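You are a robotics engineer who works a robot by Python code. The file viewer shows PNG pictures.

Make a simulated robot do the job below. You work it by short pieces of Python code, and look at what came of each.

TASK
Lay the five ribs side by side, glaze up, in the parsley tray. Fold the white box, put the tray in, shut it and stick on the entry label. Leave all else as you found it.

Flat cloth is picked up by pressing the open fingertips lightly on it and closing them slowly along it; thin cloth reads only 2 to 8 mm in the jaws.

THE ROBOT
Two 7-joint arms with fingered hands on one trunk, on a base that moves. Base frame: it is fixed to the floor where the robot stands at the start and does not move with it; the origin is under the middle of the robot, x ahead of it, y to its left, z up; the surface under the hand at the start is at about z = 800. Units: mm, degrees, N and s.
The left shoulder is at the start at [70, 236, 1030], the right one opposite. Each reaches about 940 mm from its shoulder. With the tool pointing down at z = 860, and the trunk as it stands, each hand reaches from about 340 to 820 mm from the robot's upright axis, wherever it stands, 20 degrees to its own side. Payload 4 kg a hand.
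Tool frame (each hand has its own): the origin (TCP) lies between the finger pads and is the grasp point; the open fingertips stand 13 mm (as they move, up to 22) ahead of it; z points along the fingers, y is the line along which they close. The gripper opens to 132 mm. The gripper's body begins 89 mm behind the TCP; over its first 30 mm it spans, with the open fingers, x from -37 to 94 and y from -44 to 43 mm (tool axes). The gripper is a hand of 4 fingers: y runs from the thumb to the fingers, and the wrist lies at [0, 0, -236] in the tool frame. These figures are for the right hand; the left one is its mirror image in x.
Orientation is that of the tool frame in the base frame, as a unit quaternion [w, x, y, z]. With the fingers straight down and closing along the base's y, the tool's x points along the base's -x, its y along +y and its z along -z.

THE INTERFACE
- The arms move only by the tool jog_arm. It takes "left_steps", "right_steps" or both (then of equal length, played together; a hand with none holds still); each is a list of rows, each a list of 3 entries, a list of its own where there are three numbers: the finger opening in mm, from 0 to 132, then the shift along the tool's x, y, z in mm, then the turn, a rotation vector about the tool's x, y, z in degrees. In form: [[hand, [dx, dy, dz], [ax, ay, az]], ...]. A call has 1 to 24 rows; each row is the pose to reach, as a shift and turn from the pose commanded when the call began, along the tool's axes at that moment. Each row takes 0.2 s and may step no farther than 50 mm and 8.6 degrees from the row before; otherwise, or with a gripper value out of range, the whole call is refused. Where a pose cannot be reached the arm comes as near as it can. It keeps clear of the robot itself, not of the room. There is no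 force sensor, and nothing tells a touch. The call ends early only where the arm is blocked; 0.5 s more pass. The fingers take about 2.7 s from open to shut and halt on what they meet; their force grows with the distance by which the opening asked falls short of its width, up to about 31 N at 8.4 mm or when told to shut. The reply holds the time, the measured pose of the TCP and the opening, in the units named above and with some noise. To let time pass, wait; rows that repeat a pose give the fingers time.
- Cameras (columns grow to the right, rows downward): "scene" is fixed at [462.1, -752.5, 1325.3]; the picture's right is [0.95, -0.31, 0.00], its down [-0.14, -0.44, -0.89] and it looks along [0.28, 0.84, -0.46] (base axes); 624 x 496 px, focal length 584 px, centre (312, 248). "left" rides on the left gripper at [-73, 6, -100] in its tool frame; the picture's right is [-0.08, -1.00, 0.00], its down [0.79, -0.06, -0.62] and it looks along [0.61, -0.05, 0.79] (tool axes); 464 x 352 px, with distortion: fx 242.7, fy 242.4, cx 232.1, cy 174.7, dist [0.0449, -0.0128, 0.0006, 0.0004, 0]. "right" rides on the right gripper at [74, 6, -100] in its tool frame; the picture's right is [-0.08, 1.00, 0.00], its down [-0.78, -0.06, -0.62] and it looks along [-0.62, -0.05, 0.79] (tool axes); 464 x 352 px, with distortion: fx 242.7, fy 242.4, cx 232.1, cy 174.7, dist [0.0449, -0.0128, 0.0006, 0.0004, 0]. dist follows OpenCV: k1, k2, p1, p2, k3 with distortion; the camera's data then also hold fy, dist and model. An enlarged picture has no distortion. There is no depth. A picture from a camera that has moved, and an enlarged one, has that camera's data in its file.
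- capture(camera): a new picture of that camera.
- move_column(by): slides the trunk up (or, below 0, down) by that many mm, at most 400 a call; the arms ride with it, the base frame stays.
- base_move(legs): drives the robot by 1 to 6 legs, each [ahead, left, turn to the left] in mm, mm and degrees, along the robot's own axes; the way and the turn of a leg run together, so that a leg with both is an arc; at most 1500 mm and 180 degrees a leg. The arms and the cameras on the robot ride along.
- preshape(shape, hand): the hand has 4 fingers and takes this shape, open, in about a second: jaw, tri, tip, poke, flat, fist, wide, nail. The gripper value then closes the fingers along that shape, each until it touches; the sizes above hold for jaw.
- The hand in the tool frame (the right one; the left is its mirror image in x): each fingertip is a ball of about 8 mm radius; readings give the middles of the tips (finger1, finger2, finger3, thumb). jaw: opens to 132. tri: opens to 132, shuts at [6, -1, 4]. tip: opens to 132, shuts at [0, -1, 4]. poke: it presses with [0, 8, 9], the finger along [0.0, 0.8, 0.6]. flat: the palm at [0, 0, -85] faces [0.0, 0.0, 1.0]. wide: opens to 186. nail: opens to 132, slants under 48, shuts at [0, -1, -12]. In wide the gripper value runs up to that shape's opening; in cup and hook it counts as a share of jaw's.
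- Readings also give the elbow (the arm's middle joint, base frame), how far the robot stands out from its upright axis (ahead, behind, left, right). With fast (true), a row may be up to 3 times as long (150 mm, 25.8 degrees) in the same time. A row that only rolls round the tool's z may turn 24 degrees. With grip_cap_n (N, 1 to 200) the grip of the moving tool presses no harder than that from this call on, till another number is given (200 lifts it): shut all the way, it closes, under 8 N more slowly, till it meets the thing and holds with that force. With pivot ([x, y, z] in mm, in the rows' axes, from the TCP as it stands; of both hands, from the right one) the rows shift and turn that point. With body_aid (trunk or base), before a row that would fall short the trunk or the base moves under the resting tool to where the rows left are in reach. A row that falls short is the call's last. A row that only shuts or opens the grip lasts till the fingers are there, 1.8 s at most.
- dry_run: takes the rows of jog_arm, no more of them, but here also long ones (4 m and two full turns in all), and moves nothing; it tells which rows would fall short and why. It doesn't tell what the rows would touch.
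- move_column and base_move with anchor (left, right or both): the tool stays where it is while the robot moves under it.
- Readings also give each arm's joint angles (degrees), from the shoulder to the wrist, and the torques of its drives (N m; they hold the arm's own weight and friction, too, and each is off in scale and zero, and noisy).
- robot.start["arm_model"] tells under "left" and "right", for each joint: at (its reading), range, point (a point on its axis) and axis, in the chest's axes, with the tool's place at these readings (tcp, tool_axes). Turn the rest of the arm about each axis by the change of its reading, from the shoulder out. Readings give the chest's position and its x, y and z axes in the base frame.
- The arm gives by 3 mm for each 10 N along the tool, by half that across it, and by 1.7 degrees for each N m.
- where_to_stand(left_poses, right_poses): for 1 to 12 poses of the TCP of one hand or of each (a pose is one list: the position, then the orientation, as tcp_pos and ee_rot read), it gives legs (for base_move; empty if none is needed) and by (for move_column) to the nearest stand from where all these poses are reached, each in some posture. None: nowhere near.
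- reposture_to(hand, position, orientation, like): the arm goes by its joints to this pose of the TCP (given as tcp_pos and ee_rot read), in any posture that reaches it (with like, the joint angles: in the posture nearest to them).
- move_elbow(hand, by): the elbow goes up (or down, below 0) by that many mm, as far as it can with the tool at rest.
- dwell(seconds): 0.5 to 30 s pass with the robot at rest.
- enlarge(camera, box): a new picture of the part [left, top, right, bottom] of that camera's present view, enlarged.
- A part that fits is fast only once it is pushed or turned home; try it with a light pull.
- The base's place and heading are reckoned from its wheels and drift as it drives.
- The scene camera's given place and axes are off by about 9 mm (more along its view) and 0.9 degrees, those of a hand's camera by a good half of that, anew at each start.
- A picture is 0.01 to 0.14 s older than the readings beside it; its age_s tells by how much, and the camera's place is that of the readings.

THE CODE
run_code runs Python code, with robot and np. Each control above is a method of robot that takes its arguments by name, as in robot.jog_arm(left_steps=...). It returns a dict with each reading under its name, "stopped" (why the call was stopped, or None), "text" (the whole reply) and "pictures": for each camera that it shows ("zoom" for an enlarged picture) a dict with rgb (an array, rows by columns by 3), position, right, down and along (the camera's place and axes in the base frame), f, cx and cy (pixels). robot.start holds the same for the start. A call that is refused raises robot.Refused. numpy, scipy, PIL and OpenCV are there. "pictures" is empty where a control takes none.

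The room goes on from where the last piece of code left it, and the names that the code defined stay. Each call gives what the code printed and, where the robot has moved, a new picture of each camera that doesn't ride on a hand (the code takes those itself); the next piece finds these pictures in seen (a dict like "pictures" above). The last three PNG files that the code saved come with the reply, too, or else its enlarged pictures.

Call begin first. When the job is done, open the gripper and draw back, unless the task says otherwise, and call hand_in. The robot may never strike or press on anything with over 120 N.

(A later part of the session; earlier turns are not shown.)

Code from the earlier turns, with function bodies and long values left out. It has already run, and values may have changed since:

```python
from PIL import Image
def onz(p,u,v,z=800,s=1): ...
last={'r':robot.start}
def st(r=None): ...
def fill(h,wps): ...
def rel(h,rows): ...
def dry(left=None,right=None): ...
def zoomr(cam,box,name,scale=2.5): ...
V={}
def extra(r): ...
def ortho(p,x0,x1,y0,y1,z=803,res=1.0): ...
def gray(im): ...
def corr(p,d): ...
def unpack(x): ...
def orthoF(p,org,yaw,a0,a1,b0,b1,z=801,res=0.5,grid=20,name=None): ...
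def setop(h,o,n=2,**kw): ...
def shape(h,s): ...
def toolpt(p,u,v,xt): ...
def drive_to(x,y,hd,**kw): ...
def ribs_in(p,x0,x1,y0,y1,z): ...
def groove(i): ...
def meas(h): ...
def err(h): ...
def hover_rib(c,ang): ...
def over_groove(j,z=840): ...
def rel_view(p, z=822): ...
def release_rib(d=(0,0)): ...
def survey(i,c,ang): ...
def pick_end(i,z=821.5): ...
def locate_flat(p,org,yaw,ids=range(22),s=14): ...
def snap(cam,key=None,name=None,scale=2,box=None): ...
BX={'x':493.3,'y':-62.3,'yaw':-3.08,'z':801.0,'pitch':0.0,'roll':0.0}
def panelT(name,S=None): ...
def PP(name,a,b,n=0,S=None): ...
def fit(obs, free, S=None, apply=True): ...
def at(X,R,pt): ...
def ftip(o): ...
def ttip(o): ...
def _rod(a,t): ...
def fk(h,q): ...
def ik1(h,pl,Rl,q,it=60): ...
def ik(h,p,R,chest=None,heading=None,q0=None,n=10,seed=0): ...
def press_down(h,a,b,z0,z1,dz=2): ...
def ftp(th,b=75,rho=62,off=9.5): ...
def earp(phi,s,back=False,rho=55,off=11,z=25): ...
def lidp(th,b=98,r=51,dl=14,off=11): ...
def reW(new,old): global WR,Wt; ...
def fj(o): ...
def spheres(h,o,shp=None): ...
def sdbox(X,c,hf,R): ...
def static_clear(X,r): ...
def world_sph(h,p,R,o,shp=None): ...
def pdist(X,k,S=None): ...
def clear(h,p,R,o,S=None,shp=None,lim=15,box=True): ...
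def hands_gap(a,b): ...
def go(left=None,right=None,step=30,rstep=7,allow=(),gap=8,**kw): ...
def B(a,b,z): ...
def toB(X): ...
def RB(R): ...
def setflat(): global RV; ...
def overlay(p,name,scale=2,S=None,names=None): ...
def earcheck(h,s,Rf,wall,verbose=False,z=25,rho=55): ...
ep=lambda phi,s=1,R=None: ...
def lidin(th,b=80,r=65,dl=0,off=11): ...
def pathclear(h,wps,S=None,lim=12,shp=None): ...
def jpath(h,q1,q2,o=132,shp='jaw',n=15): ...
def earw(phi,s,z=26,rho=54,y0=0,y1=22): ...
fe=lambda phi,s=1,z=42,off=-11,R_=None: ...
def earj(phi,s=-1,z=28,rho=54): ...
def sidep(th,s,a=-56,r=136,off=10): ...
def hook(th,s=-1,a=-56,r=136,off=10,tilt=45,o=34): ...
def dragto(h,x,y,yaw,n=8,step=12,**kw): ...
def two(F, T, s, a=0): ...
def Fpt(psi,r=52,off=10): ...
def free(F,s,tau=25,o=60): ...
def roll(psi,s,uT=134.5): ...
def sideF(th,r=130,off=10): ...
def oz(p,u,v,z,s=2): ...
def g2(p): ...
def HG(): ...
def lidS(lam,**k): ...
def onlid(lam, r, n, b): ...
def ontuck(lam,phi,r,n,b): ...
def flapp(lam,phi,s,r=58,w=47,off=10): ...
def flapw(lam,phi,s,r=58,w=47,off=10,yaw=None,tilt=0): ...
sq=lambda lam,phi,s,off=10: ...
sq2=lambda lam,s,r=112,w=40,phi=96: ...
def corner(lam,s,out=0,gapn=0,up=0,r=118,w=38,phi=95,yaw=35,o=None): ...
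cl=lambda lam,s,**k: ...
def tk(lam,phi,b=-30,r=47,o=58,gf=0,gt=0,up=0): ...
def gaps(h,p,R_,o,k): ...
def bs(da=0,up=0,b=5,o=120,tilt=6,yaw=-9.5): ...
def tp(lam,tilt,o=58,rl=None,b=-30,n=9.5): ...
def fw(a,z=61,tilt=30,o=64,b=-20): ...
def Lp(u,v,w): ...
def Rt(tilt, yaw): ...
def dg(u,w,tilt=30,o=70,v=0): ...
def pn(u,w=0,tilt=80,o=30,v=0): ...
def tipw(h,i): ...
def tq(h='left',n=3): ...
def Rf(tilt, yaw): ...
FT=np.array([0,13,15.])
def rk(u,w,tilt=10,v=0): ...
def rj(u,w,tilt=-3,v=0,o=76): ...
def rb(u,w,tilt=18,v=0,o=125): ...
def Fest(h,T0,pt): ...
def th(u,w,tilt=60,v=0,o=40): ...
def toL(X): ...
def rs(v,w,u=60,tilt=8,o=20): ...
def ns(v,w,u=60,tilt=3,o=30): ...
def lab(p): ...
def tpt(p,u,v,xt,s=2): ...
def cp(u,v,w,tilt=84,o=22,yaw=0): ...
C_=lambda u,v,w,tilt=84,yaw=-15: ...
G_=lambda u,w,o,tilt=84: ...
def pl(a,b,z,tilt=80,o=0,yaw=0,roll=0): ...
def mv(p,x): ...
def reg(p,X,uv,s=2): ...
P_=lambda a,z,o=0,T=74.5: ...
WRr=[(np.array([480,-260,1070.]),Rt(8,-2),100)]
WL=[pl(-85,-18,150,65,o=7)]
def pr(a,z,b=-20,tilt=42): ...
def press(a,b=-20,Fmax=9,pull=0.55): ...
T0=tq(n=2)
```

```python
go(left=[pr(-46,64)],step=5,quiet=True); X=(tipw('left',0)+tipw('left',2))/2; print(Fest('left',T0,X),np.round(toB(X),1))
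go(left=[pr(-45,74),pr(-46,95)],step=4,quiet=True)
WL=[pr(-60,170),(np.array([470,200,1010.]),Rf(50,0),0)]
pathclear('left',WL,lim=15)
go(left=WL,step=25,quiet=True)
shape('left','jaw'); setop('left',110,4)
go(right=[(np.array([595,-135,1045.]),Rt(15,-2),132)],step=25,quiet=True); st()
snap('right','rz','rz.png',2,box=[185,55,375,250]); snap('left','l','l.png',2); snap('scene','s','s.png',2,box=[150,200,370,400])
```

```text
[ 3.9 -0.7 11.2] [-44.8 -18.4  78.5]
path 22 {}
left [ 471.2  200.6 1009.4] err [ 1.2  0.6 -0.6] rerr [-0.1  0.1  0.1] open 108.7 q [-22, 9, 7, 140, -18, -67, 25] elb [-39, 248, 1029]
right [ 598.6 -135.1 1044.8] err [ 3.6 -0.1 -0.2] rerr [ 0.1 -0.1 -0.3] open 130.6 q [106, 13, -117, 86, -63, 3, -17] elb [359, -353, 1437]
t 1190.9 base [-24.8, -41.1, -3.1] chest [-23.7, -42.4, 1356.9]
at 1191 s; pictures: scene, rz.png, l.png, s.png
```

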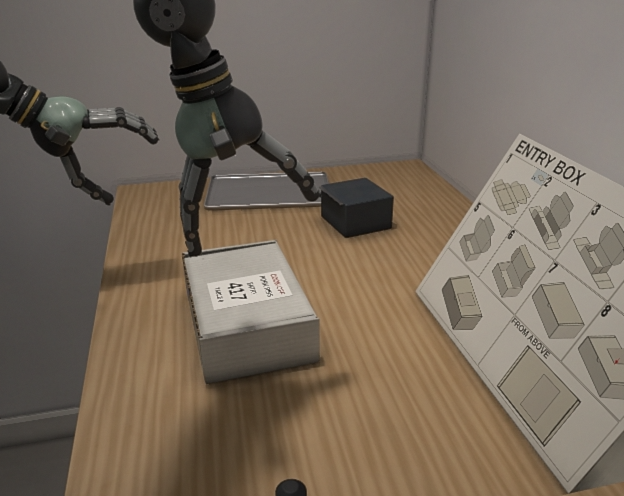

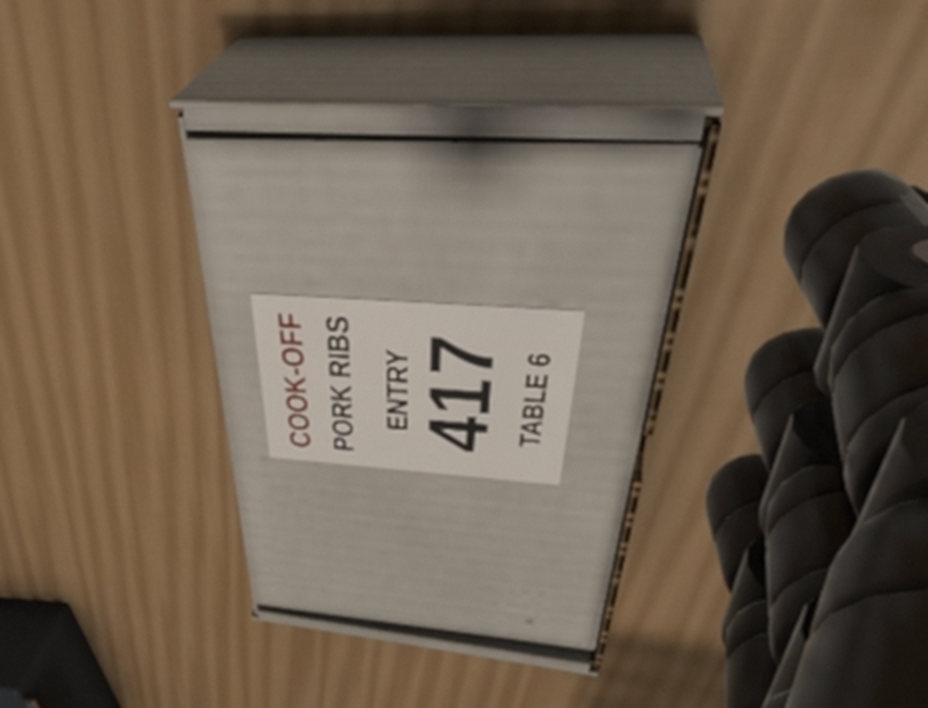

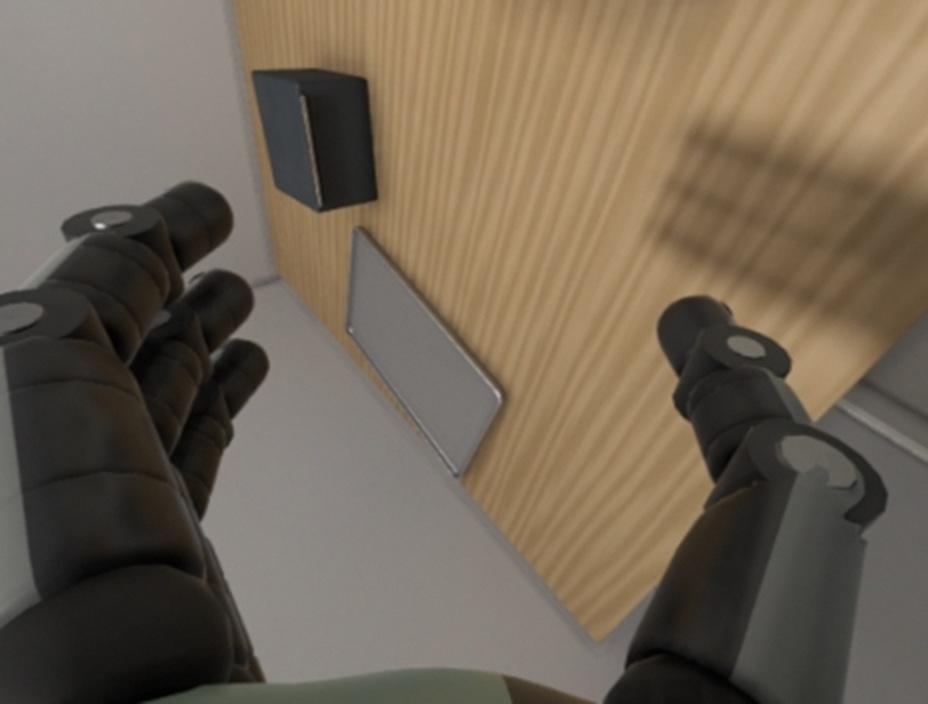

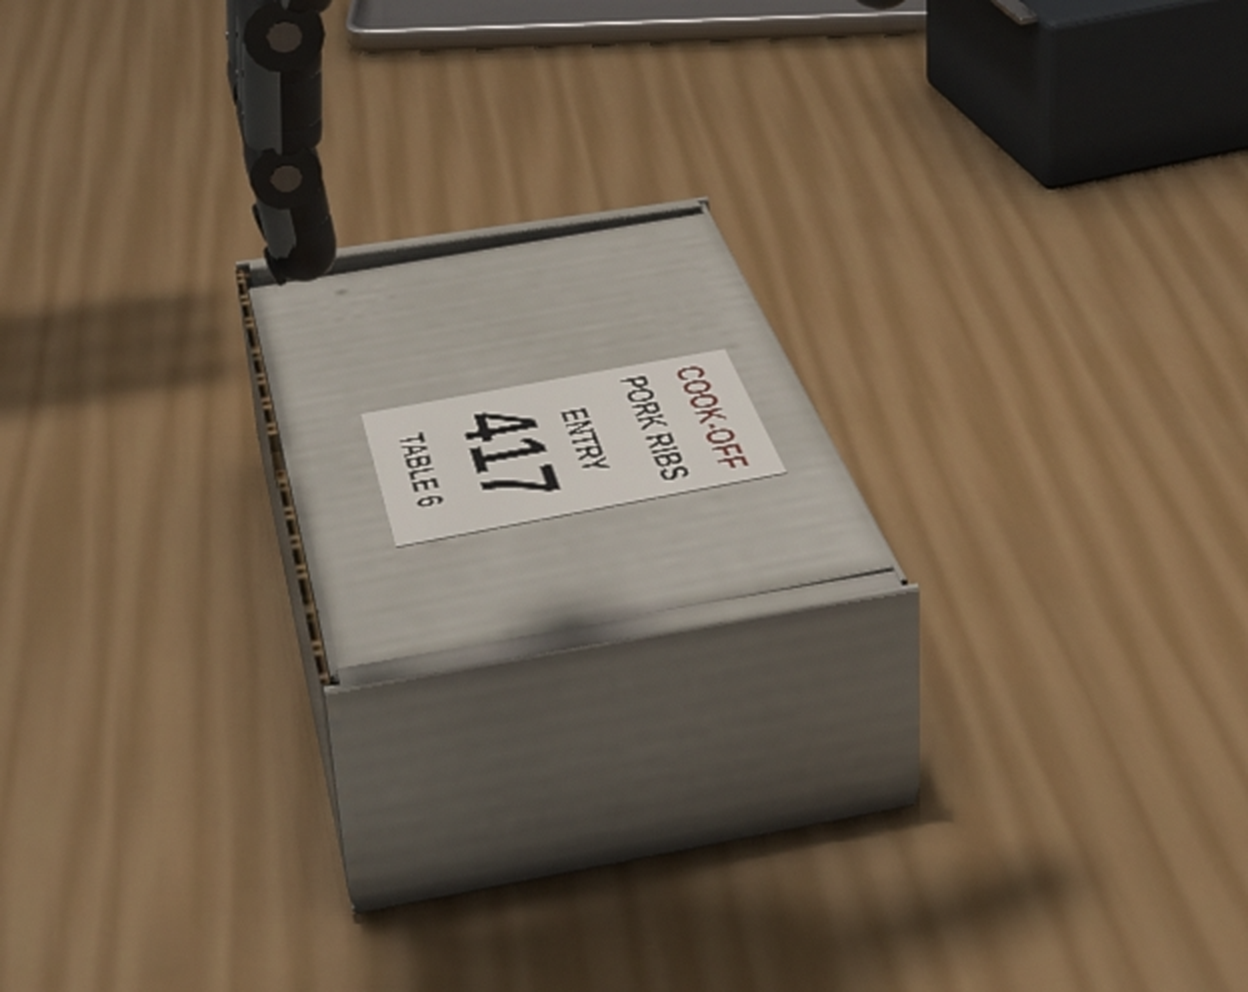

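```python
print('label',[np.round(np.array(toB(onz(V['s'],u,v,z,2)))[:2]-[1.8,-5.5],1).tolist() for u,v,z in ((361,413,873.5),(396,546,873.5),(787,473,876),(726,350,876))])
go(right=[(np.array([470,-220,1080.]),Rt(8,-2),120),(np.array([360,-270,1090.]),Rt(0,-2),110)],step=25,quiet=True)
last['r']=robot.dwell(seconds=8); st()
p1=robot.capture(camera='scene')['pictures']['scene']['rgb']; p0=robot.start['pictures']['scene']['rgb']
Image.fromarray(np.hstack([p0,p1]).astype(np.uint8)).save('cmp.png')
snap('scene','s','s.png',2,box=[150,200,370,400])
```

```text
label [[-52.8, 18.2], [-53.0, -57.7], [60.8, -57.1], [61.2, 18.3]]
left [ 471.8  200.4 1009.6] err [ 1.8  0.4 -0.4] rerr [0.  0.2 0.2] open 108.7 q [-22, 9, 7, 139, -18, -67, 25] elb [-43, 247, 1029]
right [ 361.2 -269.9 1090.2] err [1.2 0.1 0.2] rerr [-0.  -0.3 -0.3] open 109.6 q [122, 45, -119, 133, -71, 12, -6] elb [252, -522, 1488]
t 1202.4 base [-24.8, -41.1, -3.1] chest [-24.6, -44.7, 1358.0]
at 1202 s; pictures: scene, cmp.png, s.png
```

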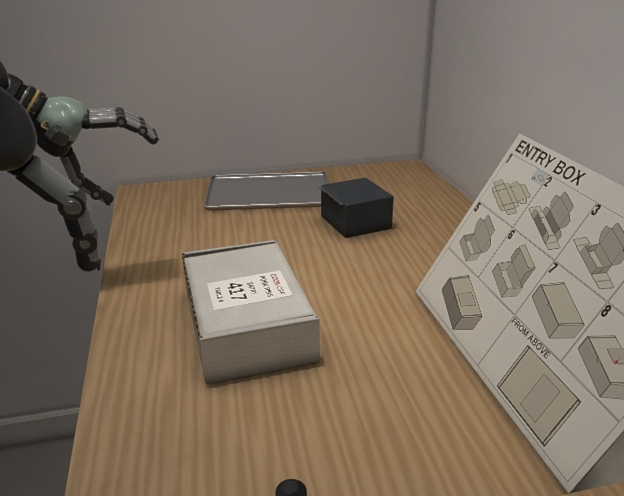

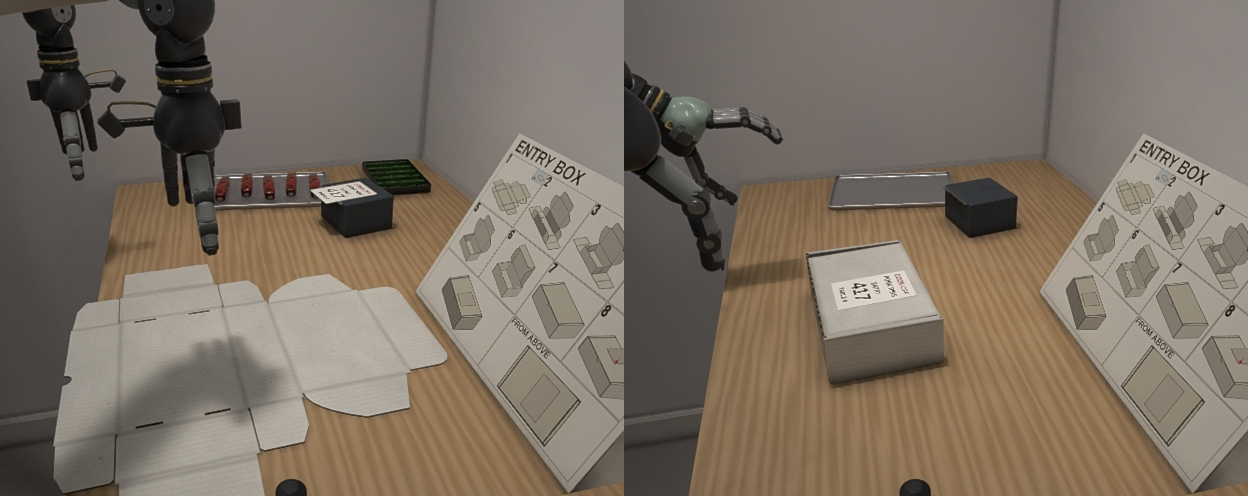

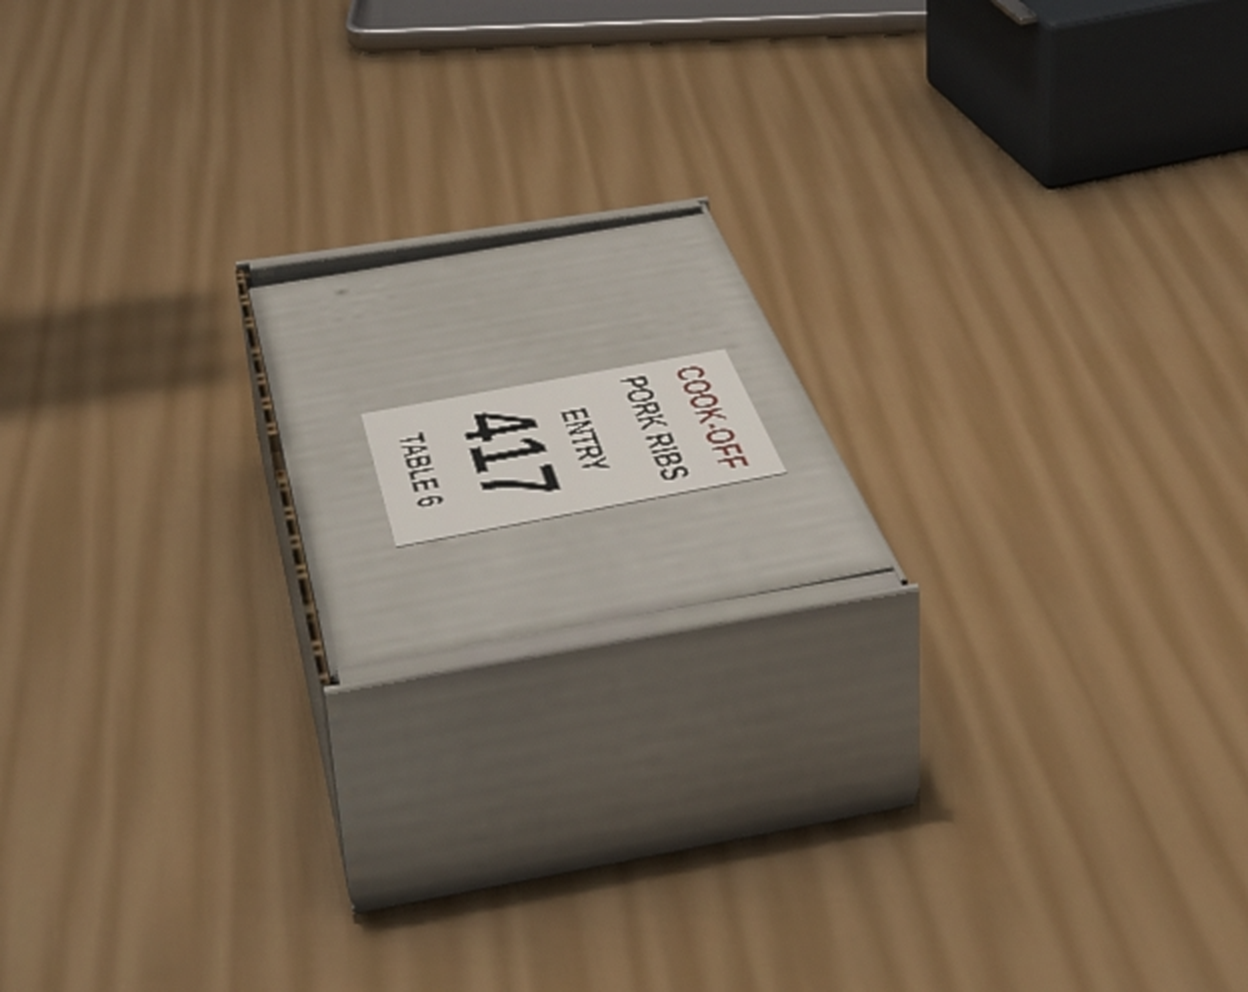

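Request:
hand_in()

```text
Handed in.
```

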